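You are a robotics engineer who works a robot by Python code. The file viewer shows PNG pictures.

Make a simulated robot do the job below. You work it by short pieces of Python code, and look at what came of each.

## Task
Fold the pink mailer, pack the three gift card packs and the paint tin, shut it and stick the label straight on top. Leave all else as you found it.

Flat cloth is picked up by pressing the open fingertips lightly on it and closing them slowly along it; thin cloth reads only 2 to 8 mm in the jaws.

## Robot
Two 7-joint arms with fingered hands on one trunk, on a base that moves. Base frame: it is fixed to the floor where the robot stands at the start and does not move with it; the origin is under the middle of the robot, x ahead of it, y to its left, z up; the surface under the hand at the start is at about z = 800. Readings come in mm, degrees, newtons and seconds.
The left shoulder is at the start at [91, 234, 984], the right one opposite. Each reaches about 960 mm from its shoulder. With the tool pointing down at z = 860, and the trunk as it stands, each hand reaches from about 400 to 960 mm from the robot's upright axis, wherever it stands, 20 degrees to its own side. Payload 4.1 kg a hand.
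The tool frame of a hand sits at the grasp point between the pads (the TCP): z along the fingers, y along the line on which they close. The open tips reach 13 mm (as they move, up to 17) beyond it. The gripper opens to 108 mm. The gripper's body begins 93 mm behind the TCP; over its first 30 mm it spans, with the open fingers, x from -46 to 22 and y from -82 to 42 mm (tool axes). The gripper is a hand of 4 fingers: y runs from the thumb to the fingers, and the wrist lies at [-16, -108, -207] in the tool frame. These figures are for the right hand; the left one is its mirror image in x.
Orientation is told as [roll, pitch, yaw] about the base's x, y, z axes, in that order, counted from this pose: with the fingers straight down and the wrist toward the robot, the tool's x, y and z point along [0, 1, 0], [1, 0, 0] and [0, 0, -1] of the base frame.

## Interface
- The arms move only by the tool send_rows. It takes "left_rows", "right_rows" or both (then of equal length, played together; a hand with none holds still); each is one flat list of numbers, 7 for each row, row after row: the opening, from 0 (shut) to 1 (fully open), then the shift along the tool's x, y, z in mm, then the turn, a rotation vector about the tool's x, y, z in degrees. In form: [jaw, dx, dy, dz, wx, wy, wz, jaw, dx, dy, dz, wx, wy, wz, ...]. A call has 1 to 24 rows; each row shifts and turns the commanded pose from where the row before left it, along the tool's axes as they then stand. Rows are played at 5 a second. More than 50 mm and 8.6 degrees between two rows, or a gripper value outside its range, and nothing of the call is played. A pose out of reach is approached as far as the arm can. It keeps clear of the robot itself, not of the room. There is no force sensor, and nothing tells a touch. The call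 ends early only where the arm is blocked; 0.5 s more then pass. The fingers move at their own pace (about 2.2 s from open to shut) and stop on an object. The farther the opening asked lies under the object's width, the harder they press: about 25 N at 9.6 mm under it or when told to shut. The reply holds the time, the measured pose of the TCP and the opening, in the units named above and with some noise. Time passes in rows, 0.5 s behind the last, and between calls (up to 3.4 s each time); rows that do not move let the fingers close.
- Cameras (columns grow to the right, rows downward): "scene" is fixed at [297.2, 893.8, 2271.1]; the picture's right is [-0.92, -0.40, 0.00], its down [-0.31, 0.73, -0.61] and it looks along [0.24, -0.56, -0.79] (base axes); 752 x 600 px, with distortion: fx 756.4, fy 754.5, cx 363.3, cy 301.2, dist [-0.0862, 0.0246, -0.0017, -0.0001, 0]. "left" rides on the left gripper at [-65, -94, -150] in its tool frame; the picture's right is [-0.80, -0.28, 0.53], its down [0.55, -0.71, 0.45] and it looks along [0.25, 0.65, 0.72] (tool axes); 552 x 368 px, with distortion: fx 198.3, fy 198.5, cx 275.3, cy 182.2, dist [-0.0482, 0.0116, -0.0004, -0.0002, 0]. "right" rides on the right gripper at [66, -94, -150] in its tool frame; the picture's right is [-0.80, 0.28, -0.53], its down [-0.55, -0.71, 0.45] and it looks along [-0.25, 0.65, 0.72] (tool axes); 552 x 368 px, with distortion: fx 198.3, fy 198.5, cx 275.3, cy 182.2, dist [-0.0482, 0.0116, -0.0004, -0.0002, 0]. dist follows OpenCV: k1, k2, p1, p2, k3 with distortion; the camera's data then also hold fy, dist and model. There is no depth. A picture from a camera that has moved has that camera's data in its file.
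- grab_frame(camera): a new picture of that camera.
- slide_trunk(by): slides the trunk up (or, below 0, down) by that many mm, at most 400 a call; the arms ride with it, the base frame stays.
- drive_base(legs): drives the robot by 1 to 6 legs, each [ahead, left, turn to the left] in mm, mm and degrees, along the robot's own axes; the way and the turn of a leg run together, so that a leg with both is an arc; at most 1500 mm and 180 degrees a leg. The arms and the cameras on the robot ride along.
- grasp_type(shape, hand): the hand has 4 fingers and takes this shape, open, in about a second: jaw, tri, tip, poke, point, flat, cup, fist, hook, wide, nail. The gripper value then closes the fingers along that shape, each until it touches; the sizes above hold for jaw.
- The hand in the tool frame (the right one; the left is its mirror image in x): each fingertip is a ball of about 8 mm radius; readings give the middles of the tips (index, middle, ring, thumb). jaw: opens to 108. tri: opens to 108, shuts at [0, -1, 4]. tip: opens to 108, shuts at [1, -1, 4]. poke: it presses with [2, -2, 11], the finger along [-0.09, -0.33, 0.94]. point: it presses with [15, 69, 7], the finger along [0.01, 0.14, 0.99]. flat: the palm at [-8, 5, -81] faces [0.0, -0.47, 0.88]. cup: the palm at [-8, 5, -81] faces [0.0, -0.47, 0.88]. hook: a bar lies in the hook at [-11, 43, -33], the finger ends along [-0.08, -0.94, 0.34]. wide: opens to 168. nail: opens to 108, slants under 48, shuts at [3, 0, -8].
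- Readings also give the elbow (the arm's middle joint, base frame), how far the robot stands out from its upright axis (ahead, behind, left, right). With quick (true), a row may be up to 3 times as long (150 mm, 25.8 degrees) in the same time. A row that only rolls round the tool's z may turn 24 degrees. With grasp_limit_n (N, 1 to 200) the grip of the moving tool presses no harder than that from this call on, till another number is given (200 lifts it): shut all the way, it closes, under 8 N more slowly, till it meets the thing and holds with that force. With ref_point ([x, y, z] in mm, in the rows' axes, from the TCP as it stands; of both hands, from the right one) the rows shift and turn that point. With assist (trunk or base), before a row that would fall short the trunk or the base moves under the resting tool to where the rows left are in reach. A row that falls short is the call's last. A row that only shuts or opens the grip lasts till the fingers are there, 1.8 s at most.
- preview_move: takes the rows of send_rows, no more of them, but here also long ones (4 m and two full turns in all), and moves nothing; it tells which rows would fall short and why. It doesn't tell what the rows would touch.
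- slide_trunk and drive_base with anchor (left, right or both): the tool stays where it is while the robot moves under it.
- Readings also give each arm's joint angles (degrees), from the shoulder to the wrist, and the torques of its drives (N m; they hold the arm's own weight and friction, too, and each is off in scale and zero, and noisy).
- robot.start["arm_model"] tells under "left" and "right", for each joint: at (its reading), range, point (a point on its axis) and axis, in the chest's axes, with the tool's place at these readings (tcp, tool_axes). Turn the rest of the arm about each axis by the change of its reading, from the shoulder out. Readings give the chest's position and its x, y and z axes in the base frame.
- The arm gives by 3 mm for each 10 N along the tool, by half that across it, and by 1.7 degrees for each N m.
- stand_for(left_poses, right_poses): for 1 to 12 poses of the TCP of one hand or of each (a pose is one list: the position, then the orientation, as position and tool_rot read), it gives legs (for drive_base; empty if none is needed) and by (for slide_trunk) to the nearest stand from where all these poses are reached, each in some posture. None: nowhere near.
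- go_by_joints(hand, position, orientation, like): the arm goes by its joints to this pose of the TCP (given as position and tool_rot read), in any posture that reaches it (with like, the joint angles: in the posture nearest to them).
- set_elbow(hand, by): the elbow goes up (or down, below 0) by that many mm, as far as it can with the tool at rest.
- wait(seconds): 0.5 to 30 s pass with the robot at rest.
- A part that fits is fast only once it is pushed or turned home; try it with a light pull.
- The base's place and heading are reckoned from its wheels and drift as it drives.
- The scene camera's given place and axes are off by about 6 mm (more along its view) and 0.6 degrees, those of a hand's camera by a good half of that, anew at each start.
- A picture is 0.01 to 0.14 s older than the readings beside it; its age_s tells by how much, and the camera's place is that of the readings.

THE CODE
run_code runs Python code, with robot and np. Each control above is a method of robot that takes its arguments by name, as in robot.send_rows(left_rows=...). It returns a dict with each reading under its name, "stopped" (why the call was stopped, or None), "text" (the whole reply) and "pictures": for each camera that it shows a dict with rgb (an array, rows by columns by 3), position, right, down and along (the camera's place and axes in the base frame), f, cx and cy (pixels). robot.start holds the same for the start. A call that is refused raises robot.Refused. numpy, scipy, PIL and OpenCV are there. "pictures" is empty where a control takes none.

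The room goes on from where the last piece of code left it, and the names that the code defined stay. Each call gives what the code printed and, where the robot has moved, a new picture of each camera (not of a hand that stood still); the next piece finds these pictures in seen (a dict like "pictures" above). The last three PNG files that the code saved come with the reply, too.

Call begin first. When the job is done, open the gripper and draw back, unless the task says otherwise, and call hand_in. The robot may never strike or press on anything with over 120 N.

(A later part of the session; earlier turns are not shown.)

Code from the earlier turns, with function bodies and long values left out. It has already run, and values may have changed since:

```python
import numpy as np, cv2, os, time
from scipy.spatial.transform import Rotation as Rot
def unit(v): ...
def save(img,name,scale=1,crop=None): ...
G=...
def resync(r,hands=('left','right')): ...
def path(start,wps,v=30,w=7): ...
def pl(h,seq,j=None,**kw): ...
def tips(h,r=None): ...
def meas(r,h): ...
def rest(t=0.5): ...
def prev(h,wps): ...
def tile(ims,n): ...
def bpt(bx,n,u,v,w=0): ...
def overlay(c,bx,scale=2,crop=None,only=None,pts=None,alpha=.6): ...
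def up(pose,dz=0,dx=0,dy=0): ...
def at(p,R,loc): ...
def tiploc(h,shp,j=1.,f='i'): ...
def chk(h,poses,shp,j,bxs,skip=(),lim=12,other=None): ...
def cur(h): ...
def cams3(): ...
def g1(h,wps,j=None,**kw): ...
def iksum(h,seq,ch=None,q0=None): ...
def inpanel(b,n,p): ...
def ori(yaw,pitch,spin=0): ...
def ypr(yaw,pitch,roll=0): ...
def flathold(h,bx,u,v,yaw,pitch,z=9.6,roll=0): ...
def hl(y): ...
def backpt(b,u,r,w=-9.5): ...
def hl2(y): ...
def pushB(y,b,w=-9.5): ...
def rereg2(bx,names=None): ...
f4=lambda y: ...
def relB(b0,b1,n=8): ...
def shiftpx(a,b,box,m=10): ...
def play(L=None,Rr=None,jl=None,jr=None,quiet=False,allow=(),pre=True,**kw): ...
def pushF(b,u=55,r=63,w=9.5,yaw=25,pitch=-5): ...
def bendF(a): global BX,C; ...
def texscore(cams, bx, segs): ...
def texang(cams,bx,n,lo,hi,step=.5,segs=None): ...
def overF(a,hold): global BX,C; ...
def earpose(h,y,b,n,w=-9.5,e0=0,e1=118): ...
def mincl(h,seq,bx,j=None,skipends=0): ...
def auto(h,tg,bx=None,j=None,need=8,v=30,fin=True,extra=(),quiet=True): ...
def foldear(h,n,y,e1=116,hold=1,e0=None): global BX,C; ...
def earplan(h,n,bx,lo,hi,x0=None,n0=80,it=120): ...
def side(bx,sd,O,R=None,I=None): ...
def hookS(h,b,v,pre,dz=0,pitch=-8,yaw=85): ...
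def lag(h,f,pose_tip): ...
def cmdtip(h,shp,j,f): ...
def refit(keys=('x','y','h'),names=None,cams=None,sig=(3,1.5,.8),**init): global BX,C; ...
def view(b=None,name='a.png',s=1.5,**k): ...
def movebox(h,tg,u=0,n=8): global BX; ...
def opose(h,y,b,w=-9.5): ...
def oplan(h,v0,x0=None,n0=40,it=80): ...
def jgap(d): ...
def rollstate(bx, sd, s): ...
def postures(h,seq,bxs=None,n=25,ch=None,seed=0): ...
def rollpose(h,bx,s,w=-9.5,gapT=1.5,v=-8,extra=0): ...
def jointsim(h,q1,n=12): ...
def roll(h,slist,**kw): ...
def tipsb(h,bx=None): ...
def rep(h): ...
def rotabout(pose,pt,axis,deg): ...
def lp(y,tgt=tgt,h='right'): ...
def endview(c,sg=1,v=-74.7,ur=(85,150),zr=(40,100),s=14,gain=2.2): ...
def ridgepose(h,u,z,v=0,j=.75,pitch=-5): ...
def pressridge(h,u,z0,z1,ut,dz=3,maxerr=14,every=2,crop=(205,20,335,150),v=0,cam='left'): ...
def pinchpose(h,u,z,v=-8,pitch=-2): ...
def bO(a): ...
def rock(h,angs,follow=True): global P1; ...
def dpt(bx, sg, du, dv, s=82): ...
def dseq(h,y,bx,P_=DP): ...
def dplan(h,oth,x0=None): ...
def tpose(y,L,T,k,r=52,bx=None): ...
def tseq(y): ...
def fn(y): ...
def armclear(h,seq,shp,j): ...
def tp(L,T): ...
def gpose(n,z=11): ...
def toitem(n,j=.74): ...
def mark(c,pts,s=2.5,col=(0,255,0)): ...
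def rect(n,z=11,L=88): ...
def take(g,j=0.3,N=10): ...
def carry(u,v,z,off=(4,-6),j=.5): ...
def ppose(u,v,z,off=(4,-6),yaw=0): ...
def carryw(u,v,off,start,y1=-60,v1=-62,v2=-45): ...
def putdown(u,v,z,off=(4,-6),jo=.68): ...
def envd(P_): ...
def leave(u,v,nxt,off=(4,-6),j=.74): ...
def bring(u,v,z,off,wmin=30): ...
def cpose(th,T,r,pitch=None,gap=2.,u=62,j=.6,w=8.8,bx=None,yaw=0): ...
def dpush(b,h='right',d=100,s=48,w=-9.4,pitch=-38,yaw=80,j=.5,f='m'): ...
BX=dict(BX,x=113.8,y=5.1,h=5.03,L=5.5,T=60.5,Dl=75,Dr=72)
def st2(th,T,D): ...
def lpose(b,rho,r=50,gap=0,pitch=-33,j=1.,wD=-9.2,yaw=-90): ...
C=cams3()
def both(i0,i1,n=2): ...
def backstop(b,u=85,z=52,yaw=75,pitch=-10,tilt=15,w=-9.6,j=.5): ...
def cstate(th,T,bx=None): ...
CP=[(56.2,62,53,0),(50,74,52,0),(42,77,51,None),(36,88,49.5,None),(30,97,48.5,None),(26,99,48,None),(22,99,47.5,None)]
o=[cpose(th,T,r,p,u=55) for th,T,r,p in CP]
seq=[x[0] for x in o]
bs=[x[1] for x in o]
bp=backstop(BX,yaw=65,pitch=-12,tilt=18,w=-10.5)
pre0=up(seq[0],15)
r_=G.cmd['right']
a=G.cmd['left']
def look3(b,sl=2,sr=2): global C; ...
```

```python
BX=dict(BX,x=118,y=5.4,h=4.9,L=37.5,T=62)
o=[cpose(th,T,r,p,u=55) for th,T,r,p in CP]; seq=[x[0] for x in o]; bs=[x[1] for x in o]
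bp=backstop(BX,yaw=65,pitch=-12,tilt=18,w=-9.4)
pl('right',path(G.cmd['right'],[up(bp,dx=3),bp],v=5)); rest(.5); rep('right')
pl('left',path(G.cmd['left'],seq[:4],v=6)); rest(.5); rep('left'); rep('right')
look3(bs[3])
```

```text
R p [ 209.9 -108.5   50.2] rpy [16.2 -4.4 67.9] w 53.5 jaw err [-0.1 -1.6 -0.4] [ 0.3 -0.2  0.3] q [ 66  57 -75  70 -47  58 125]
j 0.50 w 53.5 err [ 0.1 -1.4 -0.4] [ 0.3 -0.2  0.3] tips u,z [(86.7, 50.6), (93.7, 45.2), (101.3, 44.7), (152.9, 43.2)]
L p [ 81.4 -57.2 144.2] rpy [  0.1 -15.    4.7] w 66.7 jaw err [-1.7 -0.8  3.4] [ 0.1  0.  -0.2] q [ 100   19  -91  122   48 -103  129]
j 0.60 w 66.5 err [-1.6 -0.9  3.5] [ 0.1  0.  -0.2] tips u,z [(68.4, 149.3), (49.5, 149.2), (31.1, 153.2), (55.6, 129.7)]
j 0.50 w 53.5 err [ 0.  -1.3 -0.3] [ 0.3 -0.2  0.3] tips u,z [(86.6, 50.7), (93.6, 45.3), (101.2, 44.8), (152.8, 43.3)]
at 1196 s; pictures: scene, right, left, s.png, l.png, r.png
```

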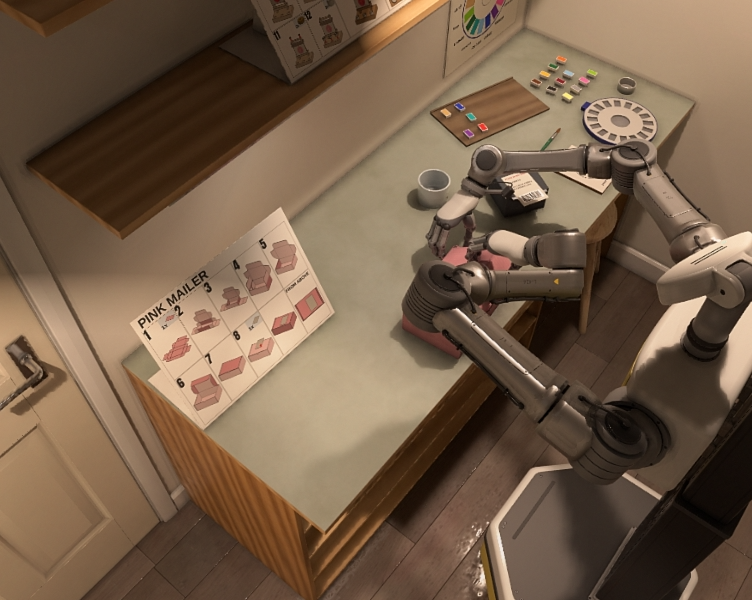

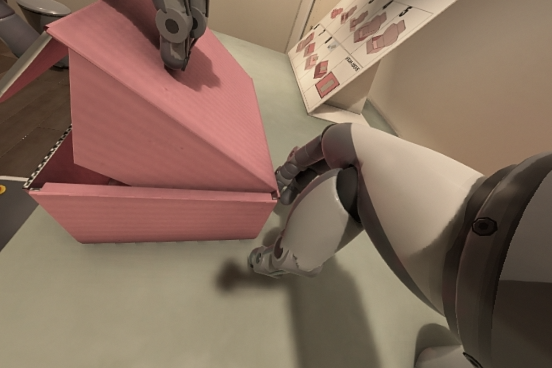

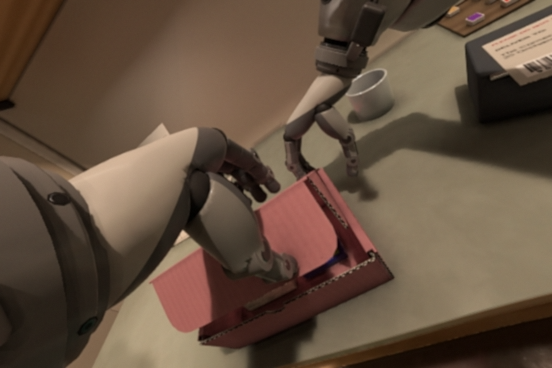

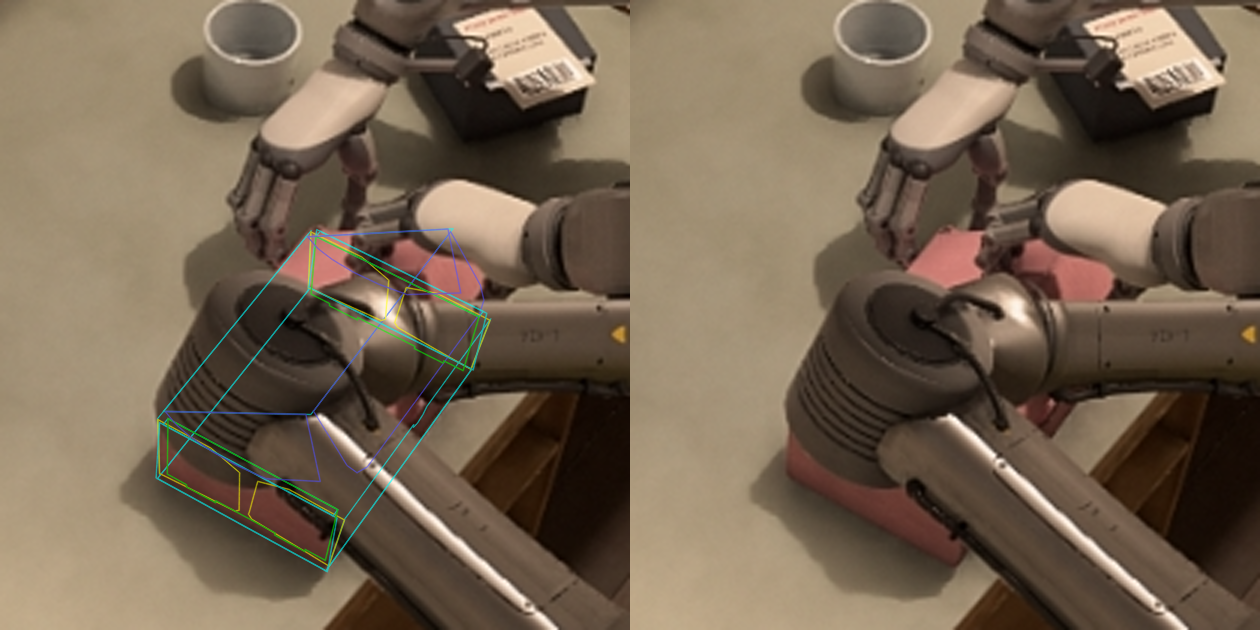

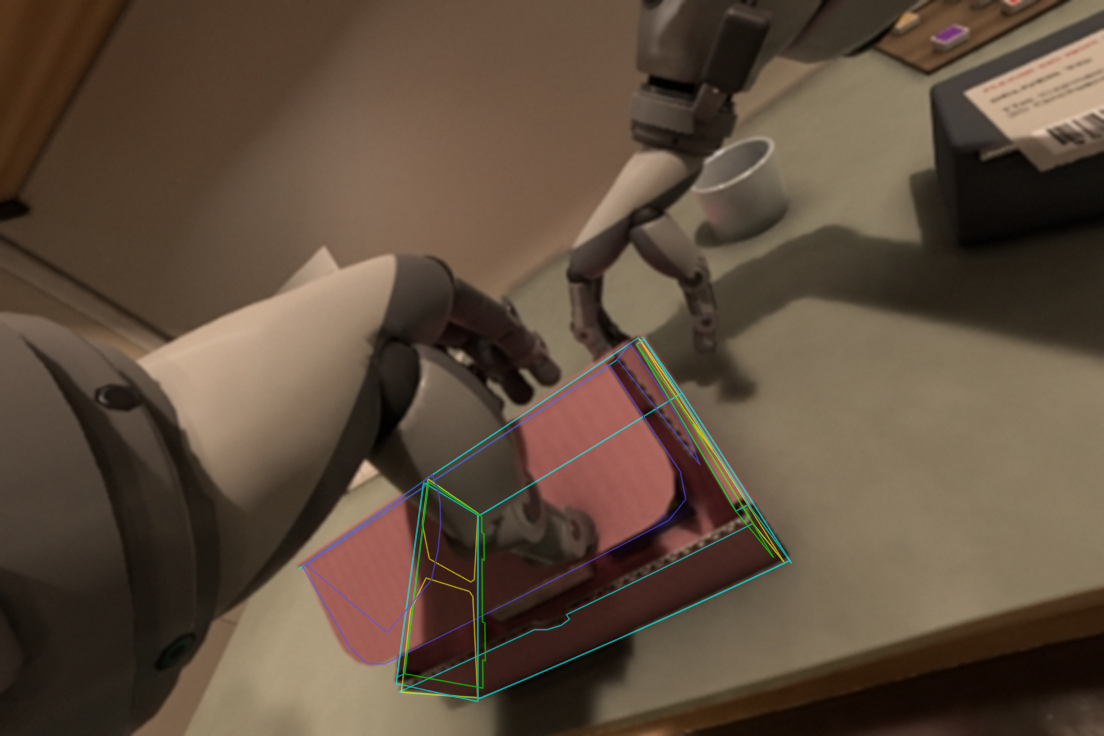

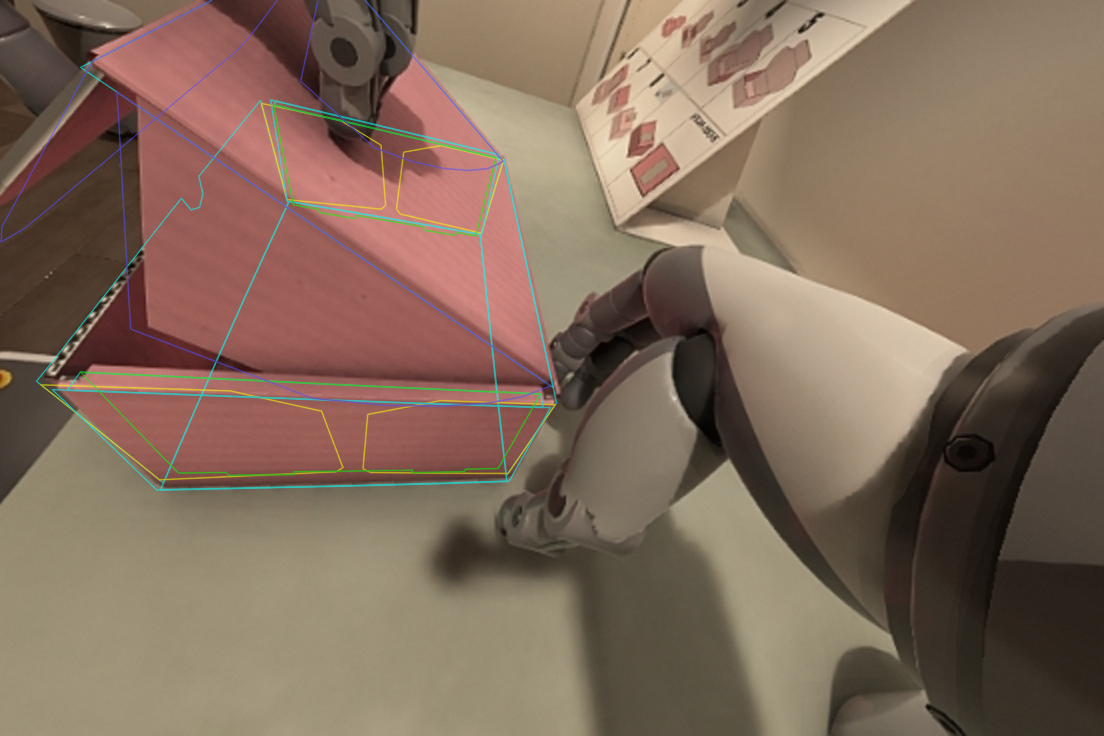

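```python
refit(('x','y','h','L','T','F','B'),L=56,T=81,F=86,x=119.5)
print({k:round(BX[k],1) for k in ('x','y','h','F','B','L','T')})
def tstate(b):
    tip=bpt(b,'T',55,368.5,-1.4); ft=bpt(b,'F',55,-76.7-73,1.4)
    q=lambda p:(round(float(inpanel(b,'base',p)[1]),1),round(float(p[2]),1))
    th=tips('left')
    print('theta',round(180-b['B']-b['L'],1),'T',round(b['T'],1),'tip v,z',q(tip),'F top inner',q(ft))
    print(' thumb in T',np.round(inpanel(b,'T',th[3])-[0,299.8,0],1),'v,z',q(th[3]),' fingers in L',[np.round(inpanel(b,'L',p)-[0,149.6,0],1).tolist() for p in th[:3]])
tstate(BX)
save(overlay(C[1],BX,4,(140,150,410,360)),'l.png'); save(overlay(C[2],BX,4,(0,0,300,260)),'r.png')
```

```text
('x', 'y', 'h', 'L', 'T', 'F', 'B') [119.5   5.8   5.6  56.5  83.8  84.4  86.5] 1582
{'x': 119.5, 'y': 5.8, 'h': 5.6, 'F': 84.4, 'B': 86.5, 'L': 56.5, 'T': 83.8}
theta 37.0 T 83.8 tip v,z (-86.8, 114.9) F top inner (-82.4, 73.6)
 thumb in T [54.9 54.7 -9.3] v,z (-83.0, 130.5)  fingers in L [[68.6, 114.2, -9.8], [49.7, 114.0, -9.7], [31.3, 115.9, -13.3]]
at 1196 s; pictures: l.png, r.png
```

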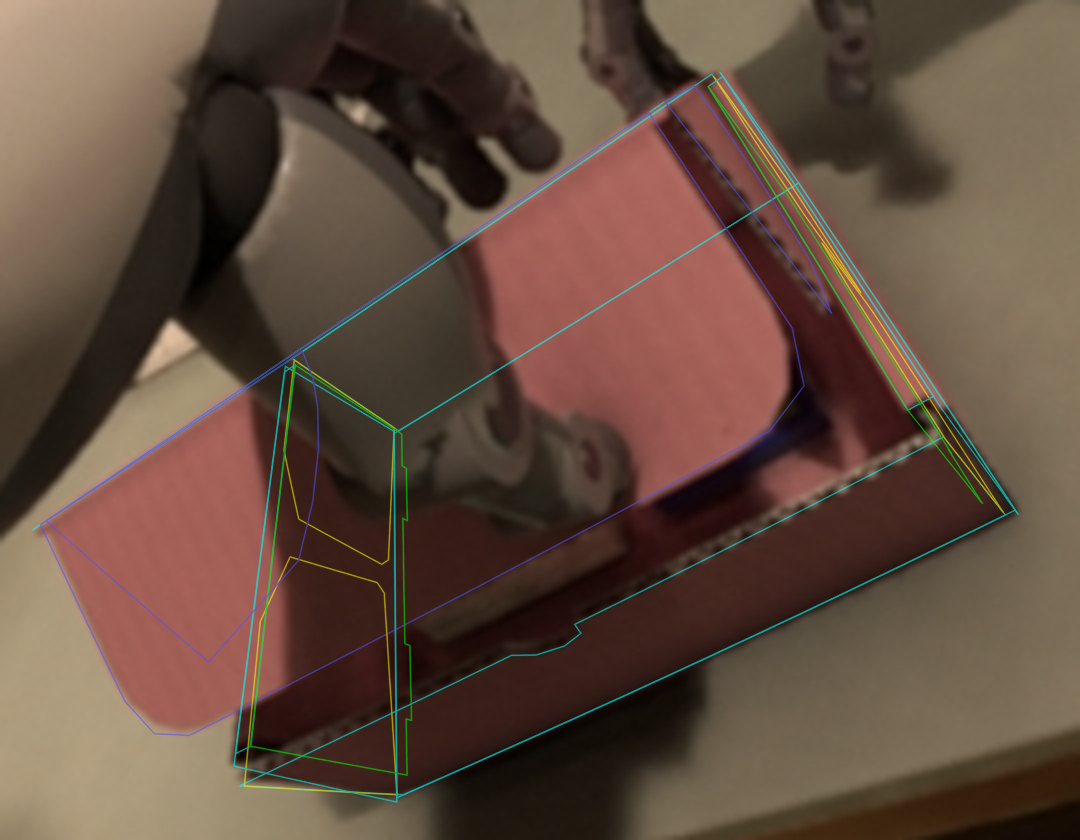

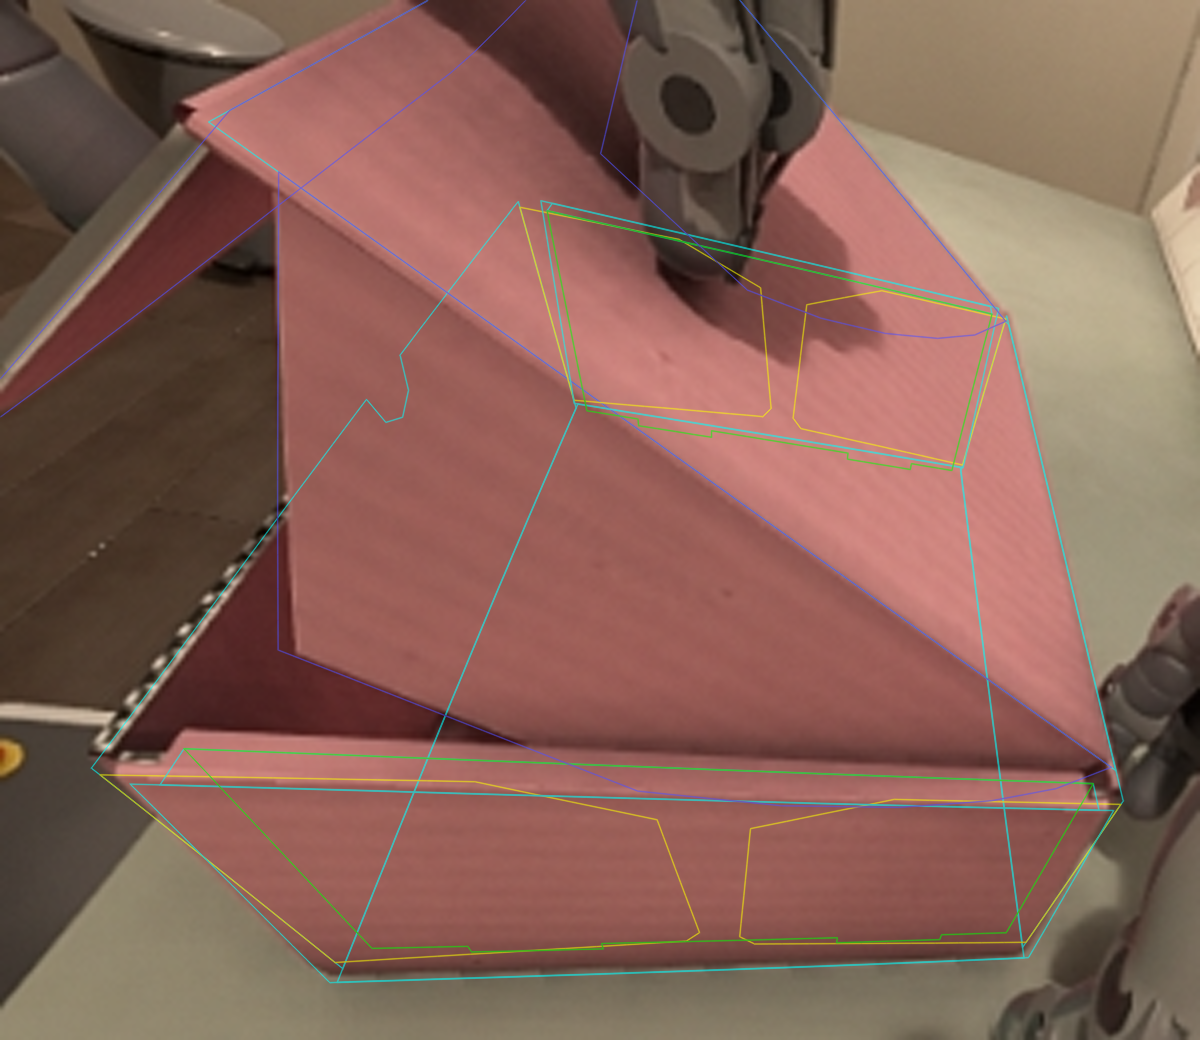

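```python
BX=dict(BX,x=119.5,y=5.7,h=5.3,F=85,B=86.3)
def cstep(lst,v=4):
    e=G.cmd['left'][0]-meas(G.last,'left')[0]
    o=[cpose(th,T,r,None,gap=0,u=55) for th,T,r in lst]
    print('comp',np.round(e,1),'pitch',[x[2] for x in o])
    pl('left',path(G.cmd['left'],[(x[0][0]+e,x[0][1]) for x in o],v=v,w=3)); rest(.5); rep('left'); rep('right')
    return o[-1][1]
def look4(b):
    save(tile([overlay(C[1],b,3,(140,150,410,360)),cv2.resize(C[1]['rgb'][150:360,140:410],None,fx=3,fy=3,interpolation=cv2.INTER_CUBIC)],2),'l.png')
    save(tile([overlay(C[2],b,2.6,(0,0,300,260)),cv2.resize(C[2]['rgb'][0:260,0:300],None,fx=2.6,fy=2.6,interpolation=cv2.INTER_CUBIC)],2),'r.png')
b=cstep([(34,91,52),(31,97,50)])
refit(('x','y','h','L','T'),L=b['L'],T=95); tstate(BX); look4(BX)
```

```text
comp [ 1.6  0.9 -3.5] pitch [np.float64(-18.0), np.float64(-19.5)]
L p [ 86.1 -54.8 123.2] rpy [  0.1 -19.2   5.3] w 65.6 jaw err [-1.1  0.6  2.4] [0.1 0.3 0.1] q [ 102   17  -98  122   44 -102  135]
j 0.60 w 65.6 err [-1.3  0.7  2.3] [-0.   0.3  0. ] tips u,z [(66.0, 131.1), (47.1, 130.9), (28.7, 134.8), (53.4, 107.3)]
j 0.50 w 53.6 err [ 0.3 -1.5 -0. ] [ 0.4 -0.3  0.2] tips u,z [(86.2, 49.7), (94.7, 45.6), (102.4, 45.1), (153.6, 43.5)]
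('x', 'y', 'h', 'L', 'T') [120.9   6.1   5.   61.7  97.6] 1551
theta 32.0 T 97.6 tip v,z (-75.6, 91.2) F top inner (-81.7, 73.6)
 thumb in T [54.  53.6 -9.1] v,z (-76.4, 108.1)  fingers in L [[66.3, 100.4, -6.1], [47.4, 100.6, -5.7], [29.0, 102.7, -9.1]]
at 1198 s; pictures: scene, left, l.png, r.png
```

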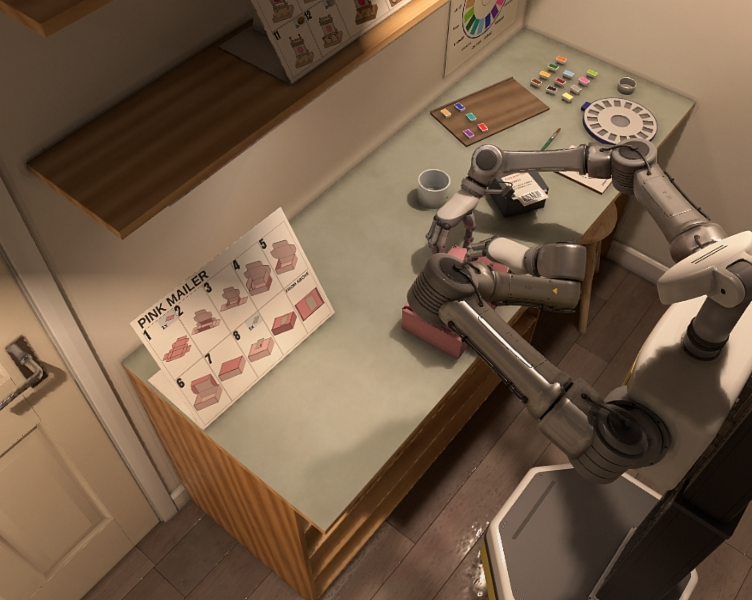

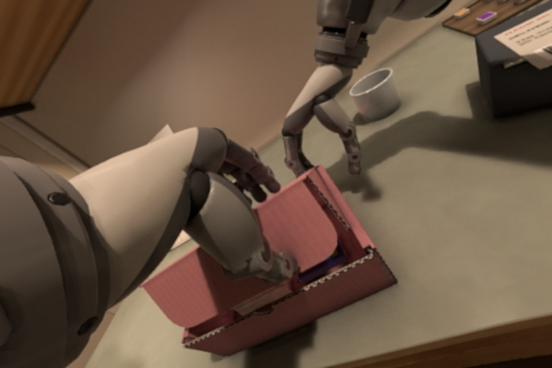

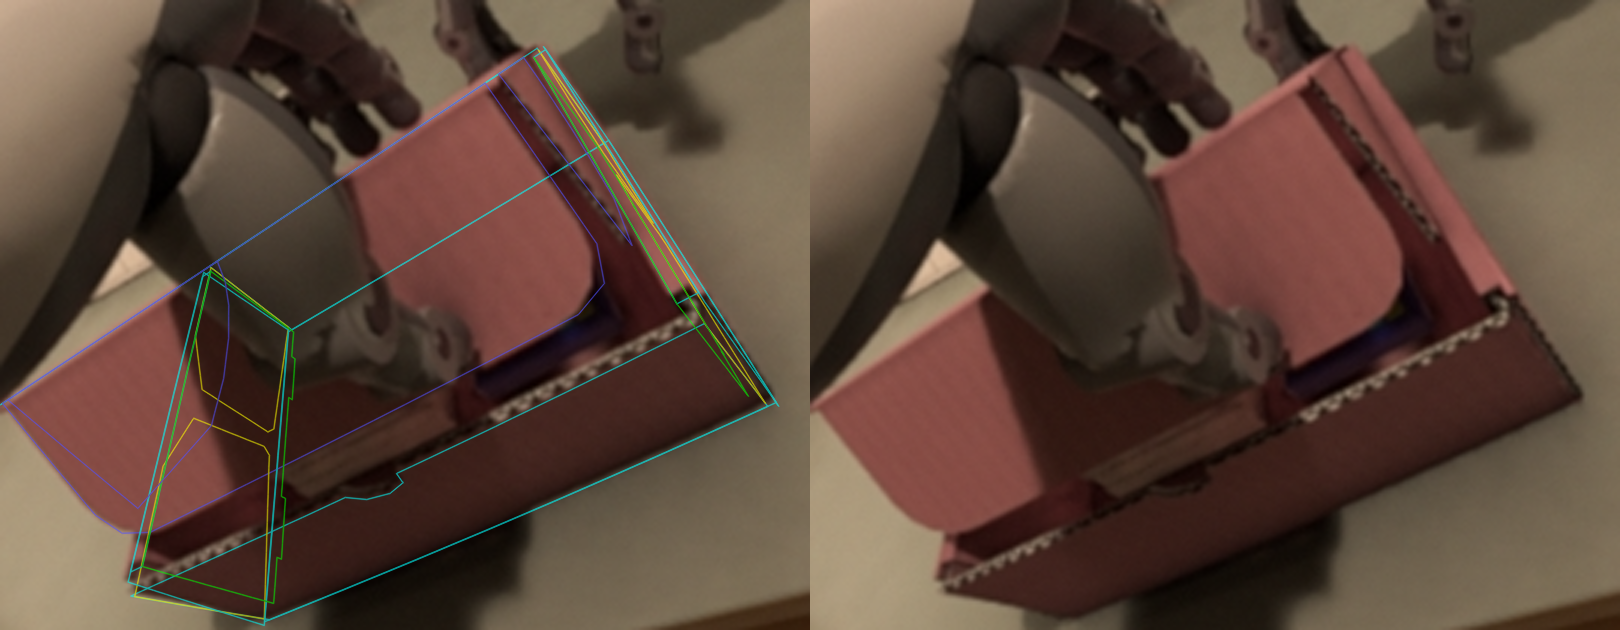

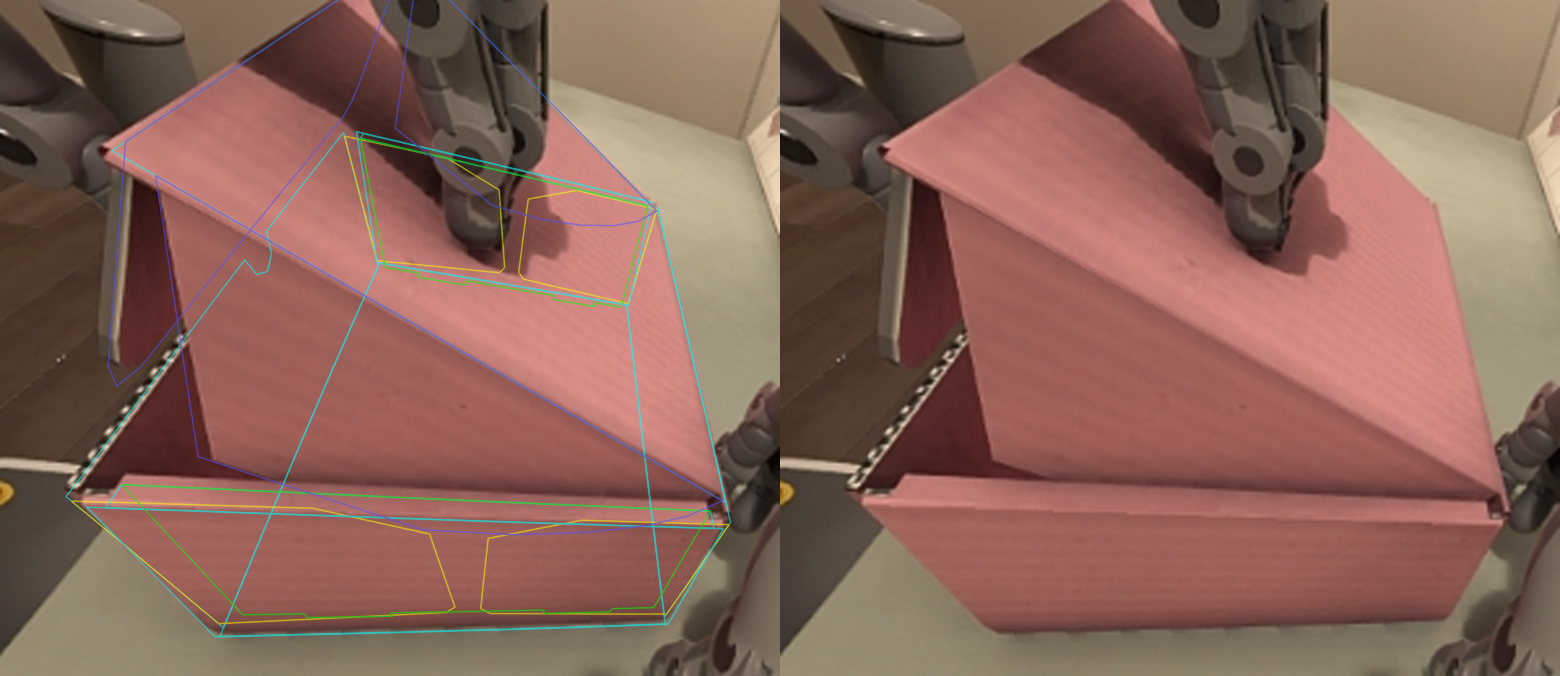

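```python
b=cstep([(27.5,98.5,50),(24,99,49)])
refit(('x','y','h','L','T'),L=b['L'],T=98); tstate(BX); look4(BX)
```

```text
comp [ 1.3 -0.7 -2.3] pitch [np.float64(-23.0), np.float64(-25.5)]
L p [ 84.2 -57.  109.3] rpy [ -0.2 -25.1   4.9] w 65.7 jaw err [-0.7 -0.4  2.8] [-0.2  0.4 -0.2] q [ 102   14 -104  122   39 -105  140]
j 0.60 w 64.4 err [-0.7 -0.6  2.8] [-0.2  0.4 -0.3] tips u,z [(68.9, 121.9), (50.6, 121.8), (31.7, 124.9), (56.0, 88.8)]
j 0.50 w 53.9 err [ 1.3 -2.  -0.7] [ 0.3 -0.2  0.2] tips u,z [(86.9, 50.6), (95.2, 44.9), (102.8, 44.4), (154.2, 42.9)]
('x', 'y', 'h', 'L', 'T') [121.3   6.2   5.4  68.5  99.4] 1618
theta 25.2 T 99.4 tip v,z (-74.5, 71.7) F top inner (-81.7, 73.6)
 thumb in T [ 55.5  52.7 -10.5] v,z (-79.0, 89.6)  fingers in L [[68.8, 99.1, -7.8], [50.5, 98.5, -8.0], [31.6, 100.1, -10.6]]
at 1200 s; pictures: scene, left, l.png, r.png
```

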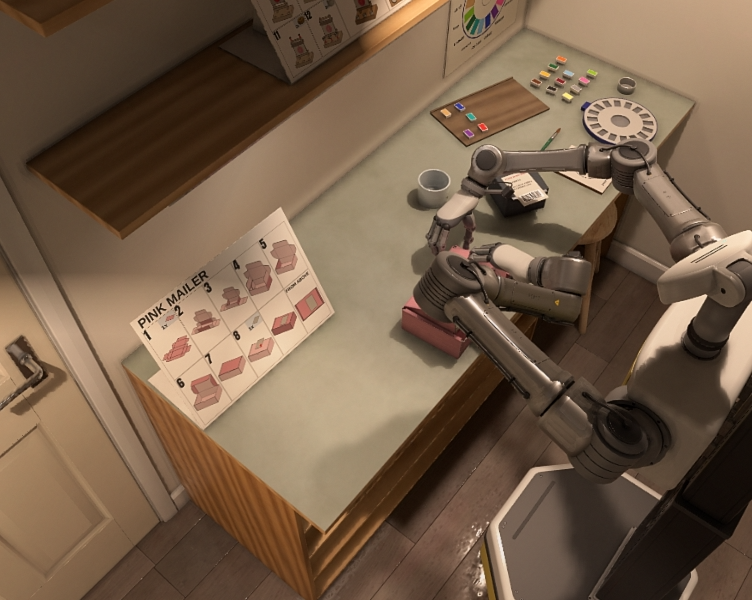

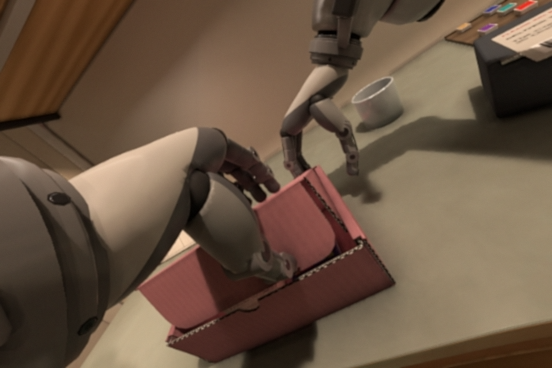

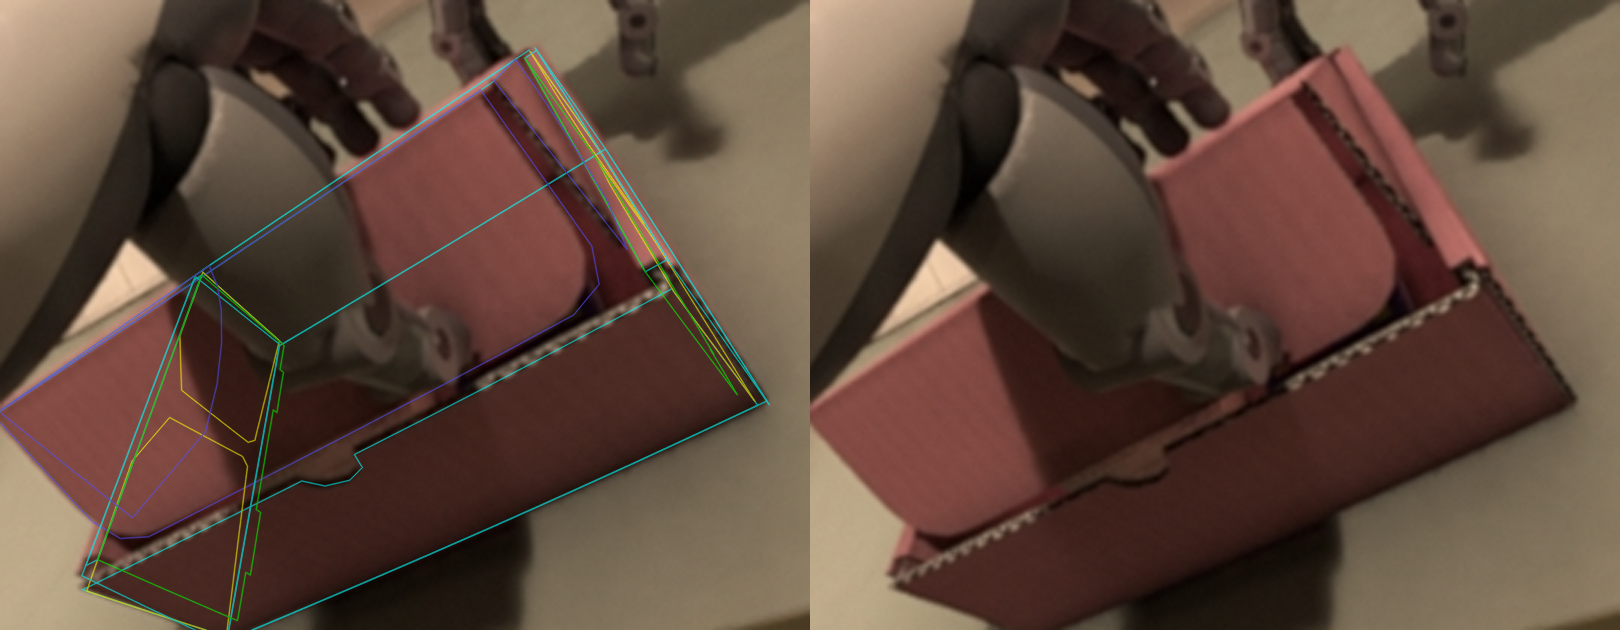

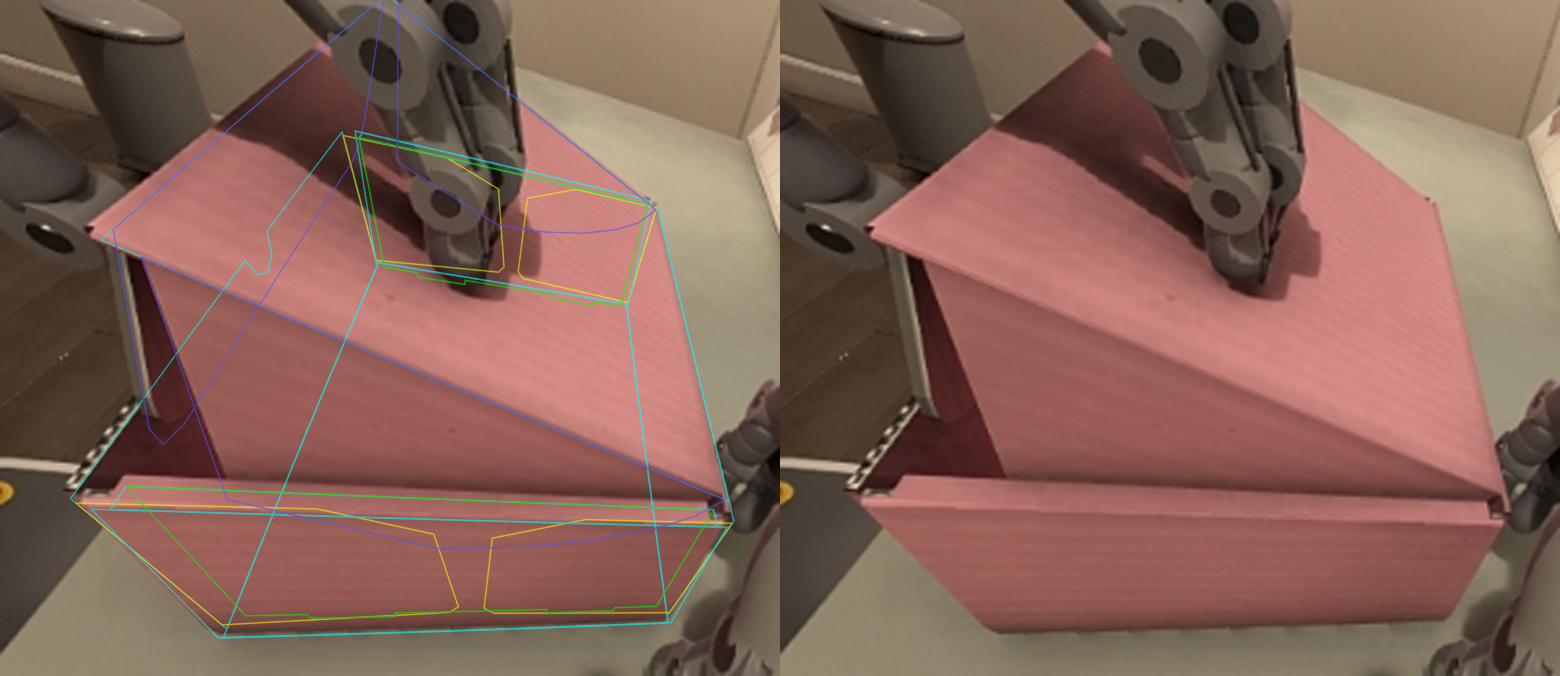

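```python
def fpose(th,tv,tz,u=55,j=.6,gap=-1):
    b=cstate(th,92); pt=bpt(b,'base',u,tv); pt[2]=tz; tt=tiploc('left','jaw',j,'t')
    po=lambda p:at(pt,ypr(b['h'],p),tt)
    fg=lambda p:min(-inpanel(b,'L',po(p)[0]+po(p)[1]@tiploc('left','jaw',j,f))[2] for f in 'im')-9.4
    p=[p for p in np.linspace(-40,20,241) if fg(p)>=gap][-1]
    return po(p),b,p
def fstep(lst,v=3,w=2):
    e=G.cmd['left'][0]-meas(G.last,'left')[0]
    o=[fpose(*x) for x in lst]; print('comp',np.round(e,1),'pitch',[float(x[2]) for x in o])
    print(chk('left',[x[0] for x in o],'jaw',.6,[x[1] for x in o],lim=10,other=cur('right')))
    pl('left',path(G.cmd['left'],[(x[0][0]+e,x[0][1]) for x in o],v=v,w=w)); rest(.5); rep('left'); rep('right')
    return o[-1][1]
b=fstep([(23,-79,86.5),(20,-79,86),(17,-80,86)])
refit(('x','y','h','L','T'),L=b['L'],T=94); tstate(BX); look4(BX)
```

```text
comp [ 0.7  0.6 -2.8] pitch [-26.25, -21.5, -17.5]
{'T': (-5.0, 'tT', 0), 'L': (-0.4, 'iT', 1), 'F': (3.3, 'tT', 2)}
L p [ 83.9 -56.4 101.1] rpy [  0.2 -17.8   5.1] w 63.3 jaw err [-0.6 -0.7  3.7] [ 0.2 -0.3 -0.2] q [ 100   16 -100  121   43 -101  136]
j 0.60 w 65.0 err [-0.5 -0.7  3. ] [ 0.3 -0.1 -0.2] tips u,z [(67.7, 106.9), (49.6, 108.0), (32.6, 110.3), (54.7, 84.6)]
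j 0.50 w 53.7 err [ 1.5 -1.9 -0.8] [ 0.3 -0.2  0.2] tips u,z [(88.5, 50.3), (95.8, 44.8), (103.5, 44.3), (154.6, 42.8)]
('x', 'y', 'h', 'L', 'T') [120.2   6.4   5.3  76.  103.5] 1715
theta 17.7 T 103.5 tip v,z (-68.2, 50.9) F top inner (-81.7, 73.6)
 thumb in T [ 55.2  35.  -14.3] v,z (-78.5, 85.4)  fingers in L [[68.1, 90.2, -7.1], [50.0, 90.0, -8.3], [33.0, 95.8, -8.8]]
at 1202 s; pictures: scene, left, l.png, r.png
```

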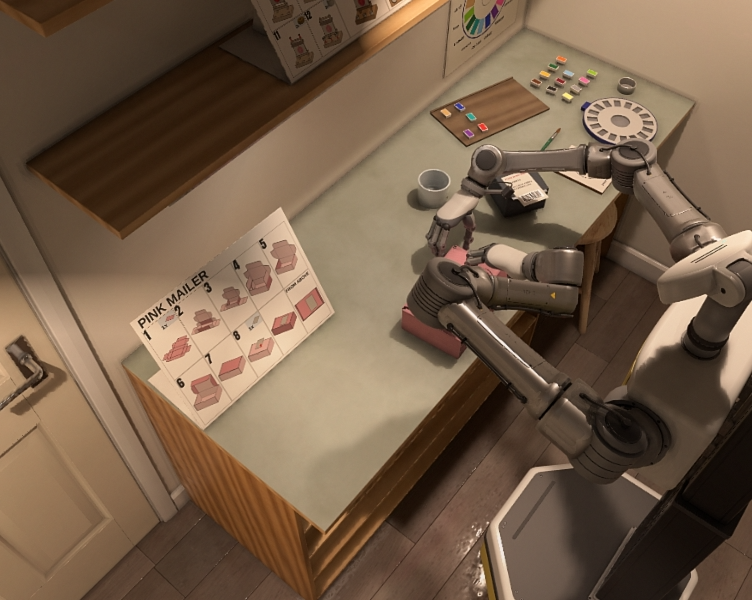

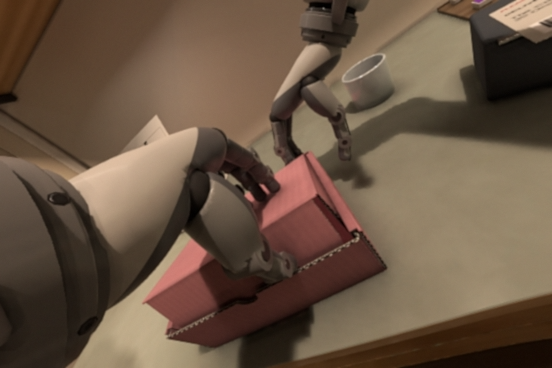

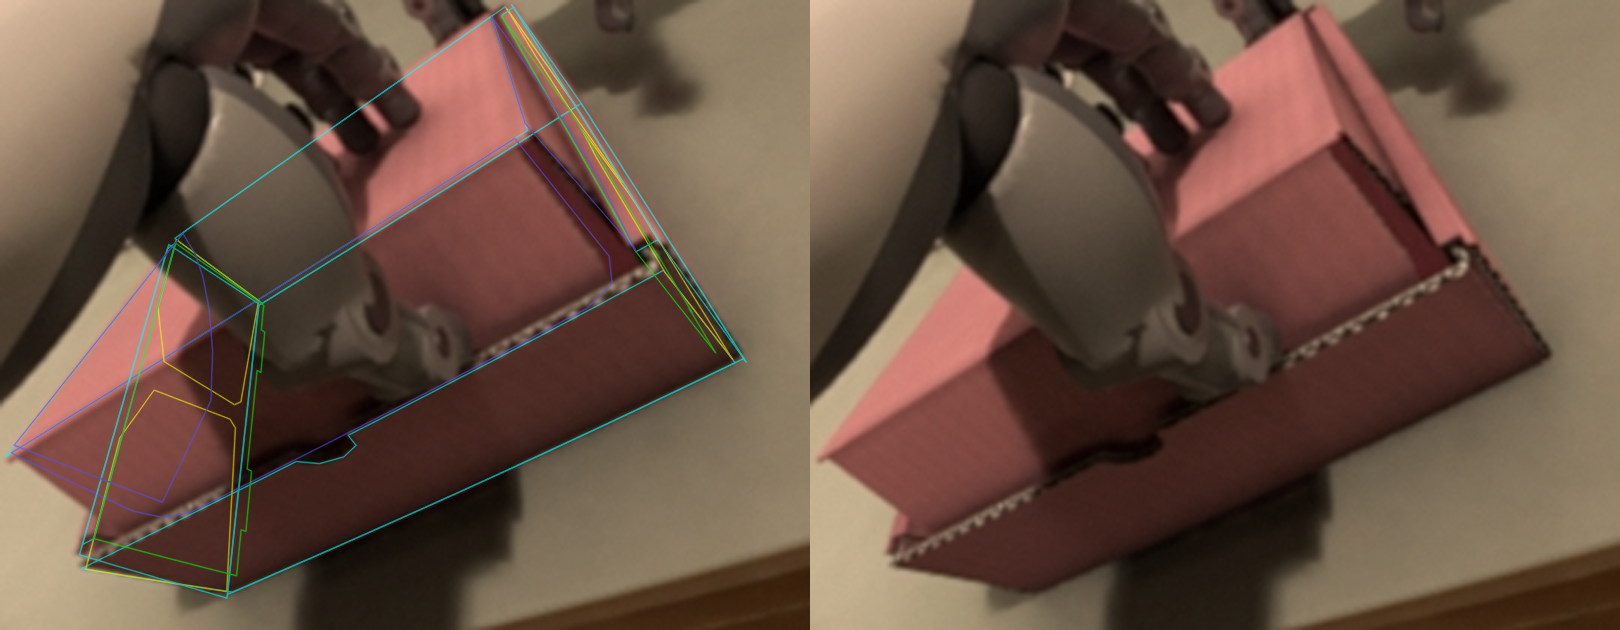

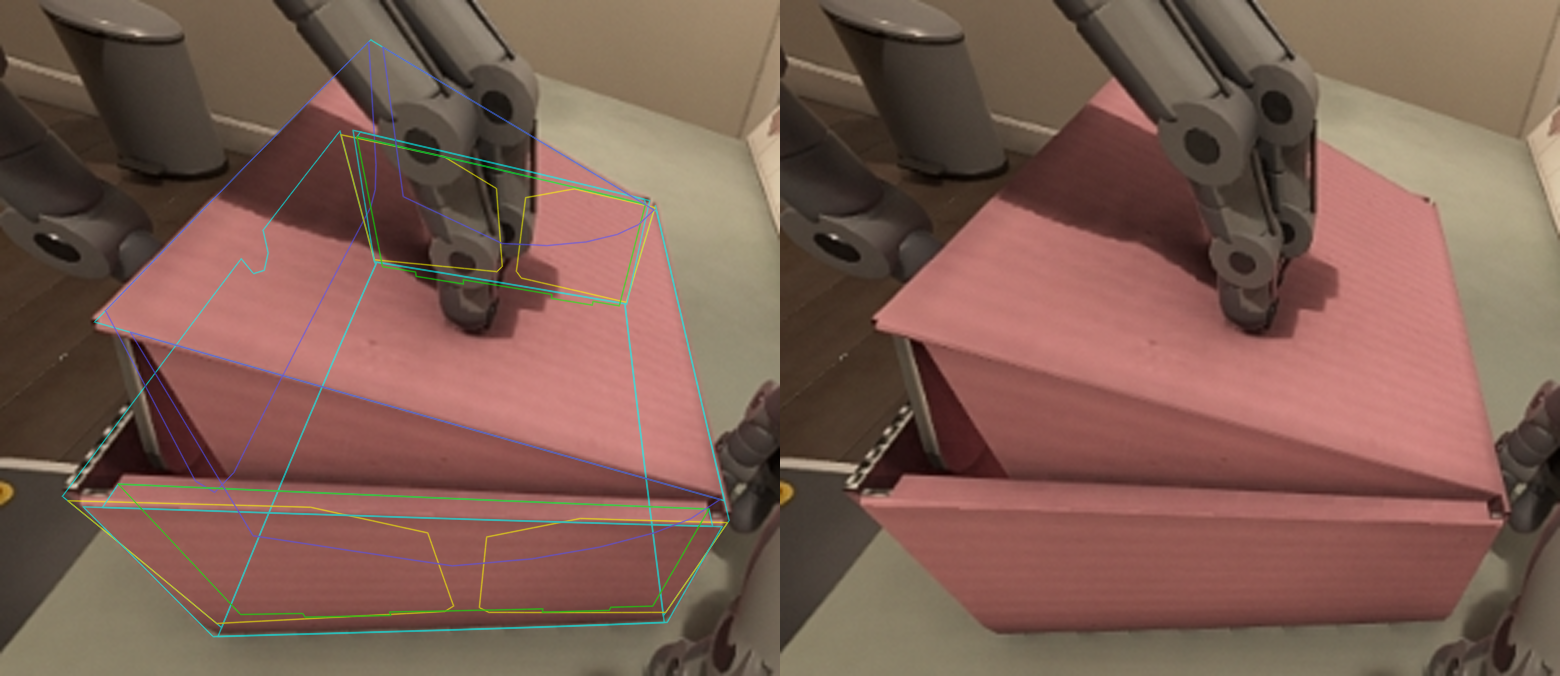

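```python
BX=dict(BX,x=120.7,y=6.2,h=5.3,T=95)
b=fstep([(15,-85,88),(11,-89,89),(8,-91,89),(5,-92,89)],v=4,w=2)
refit(('x','y','h','L'),L=b['L'],T=88); tstate(BX); look4(BX)
```

```text
comp [ 0.5  0.7 -3. ] pitch [-14.25, -9.0, -5.5, -2.0]
{'L': (-0.3, 'mT', 3), 'F': (5.0, 'tT', 0), 'T': (6.0, 'tT', 0)}
L p [ 74.  -54.6  92. ] rpy [-0.1 -2.4  5.2] w 63.9 jaw err [-0.2  1.8  2.1] [-0.1 -0.4 -0.1] q [ 97  20 -93 119  55 -92 128]
j 0.60 w 63.9 err [-0.5  1.8  2. ] [-0.1 -0.4 -0.1] tips u,z [(64.4, 89.1), (46.8, 88.7), (28.9, 91.5), (52.2, 86.2)]
j 0.50 w 53.6 err [ 1.  -2.1 -0.8] [ 0.3 -0.2  0.2] tips u,z [(87.2, 50.3), (95.8, 44.8), (103.5, 44.3), (154.7, 42.8)]
('x', 'y', 'h', 'L') [119.4   7.3   4.7  89. ] 1633
theta 4.7 T 88 tip v,z (-77.7, 17.8) F top inner (-81.7, 73.6)
 thumb in T [ 54.3   1.4 -21.9] v,z (-90.2, 87.0)  fingers in L [[65.7, 92.3, -8.8], [48.1, 94.7, -8.2], [30.2, 92.4, -11.2]]
at 1205 s; pictures: scene, left, l.png, r.png
```

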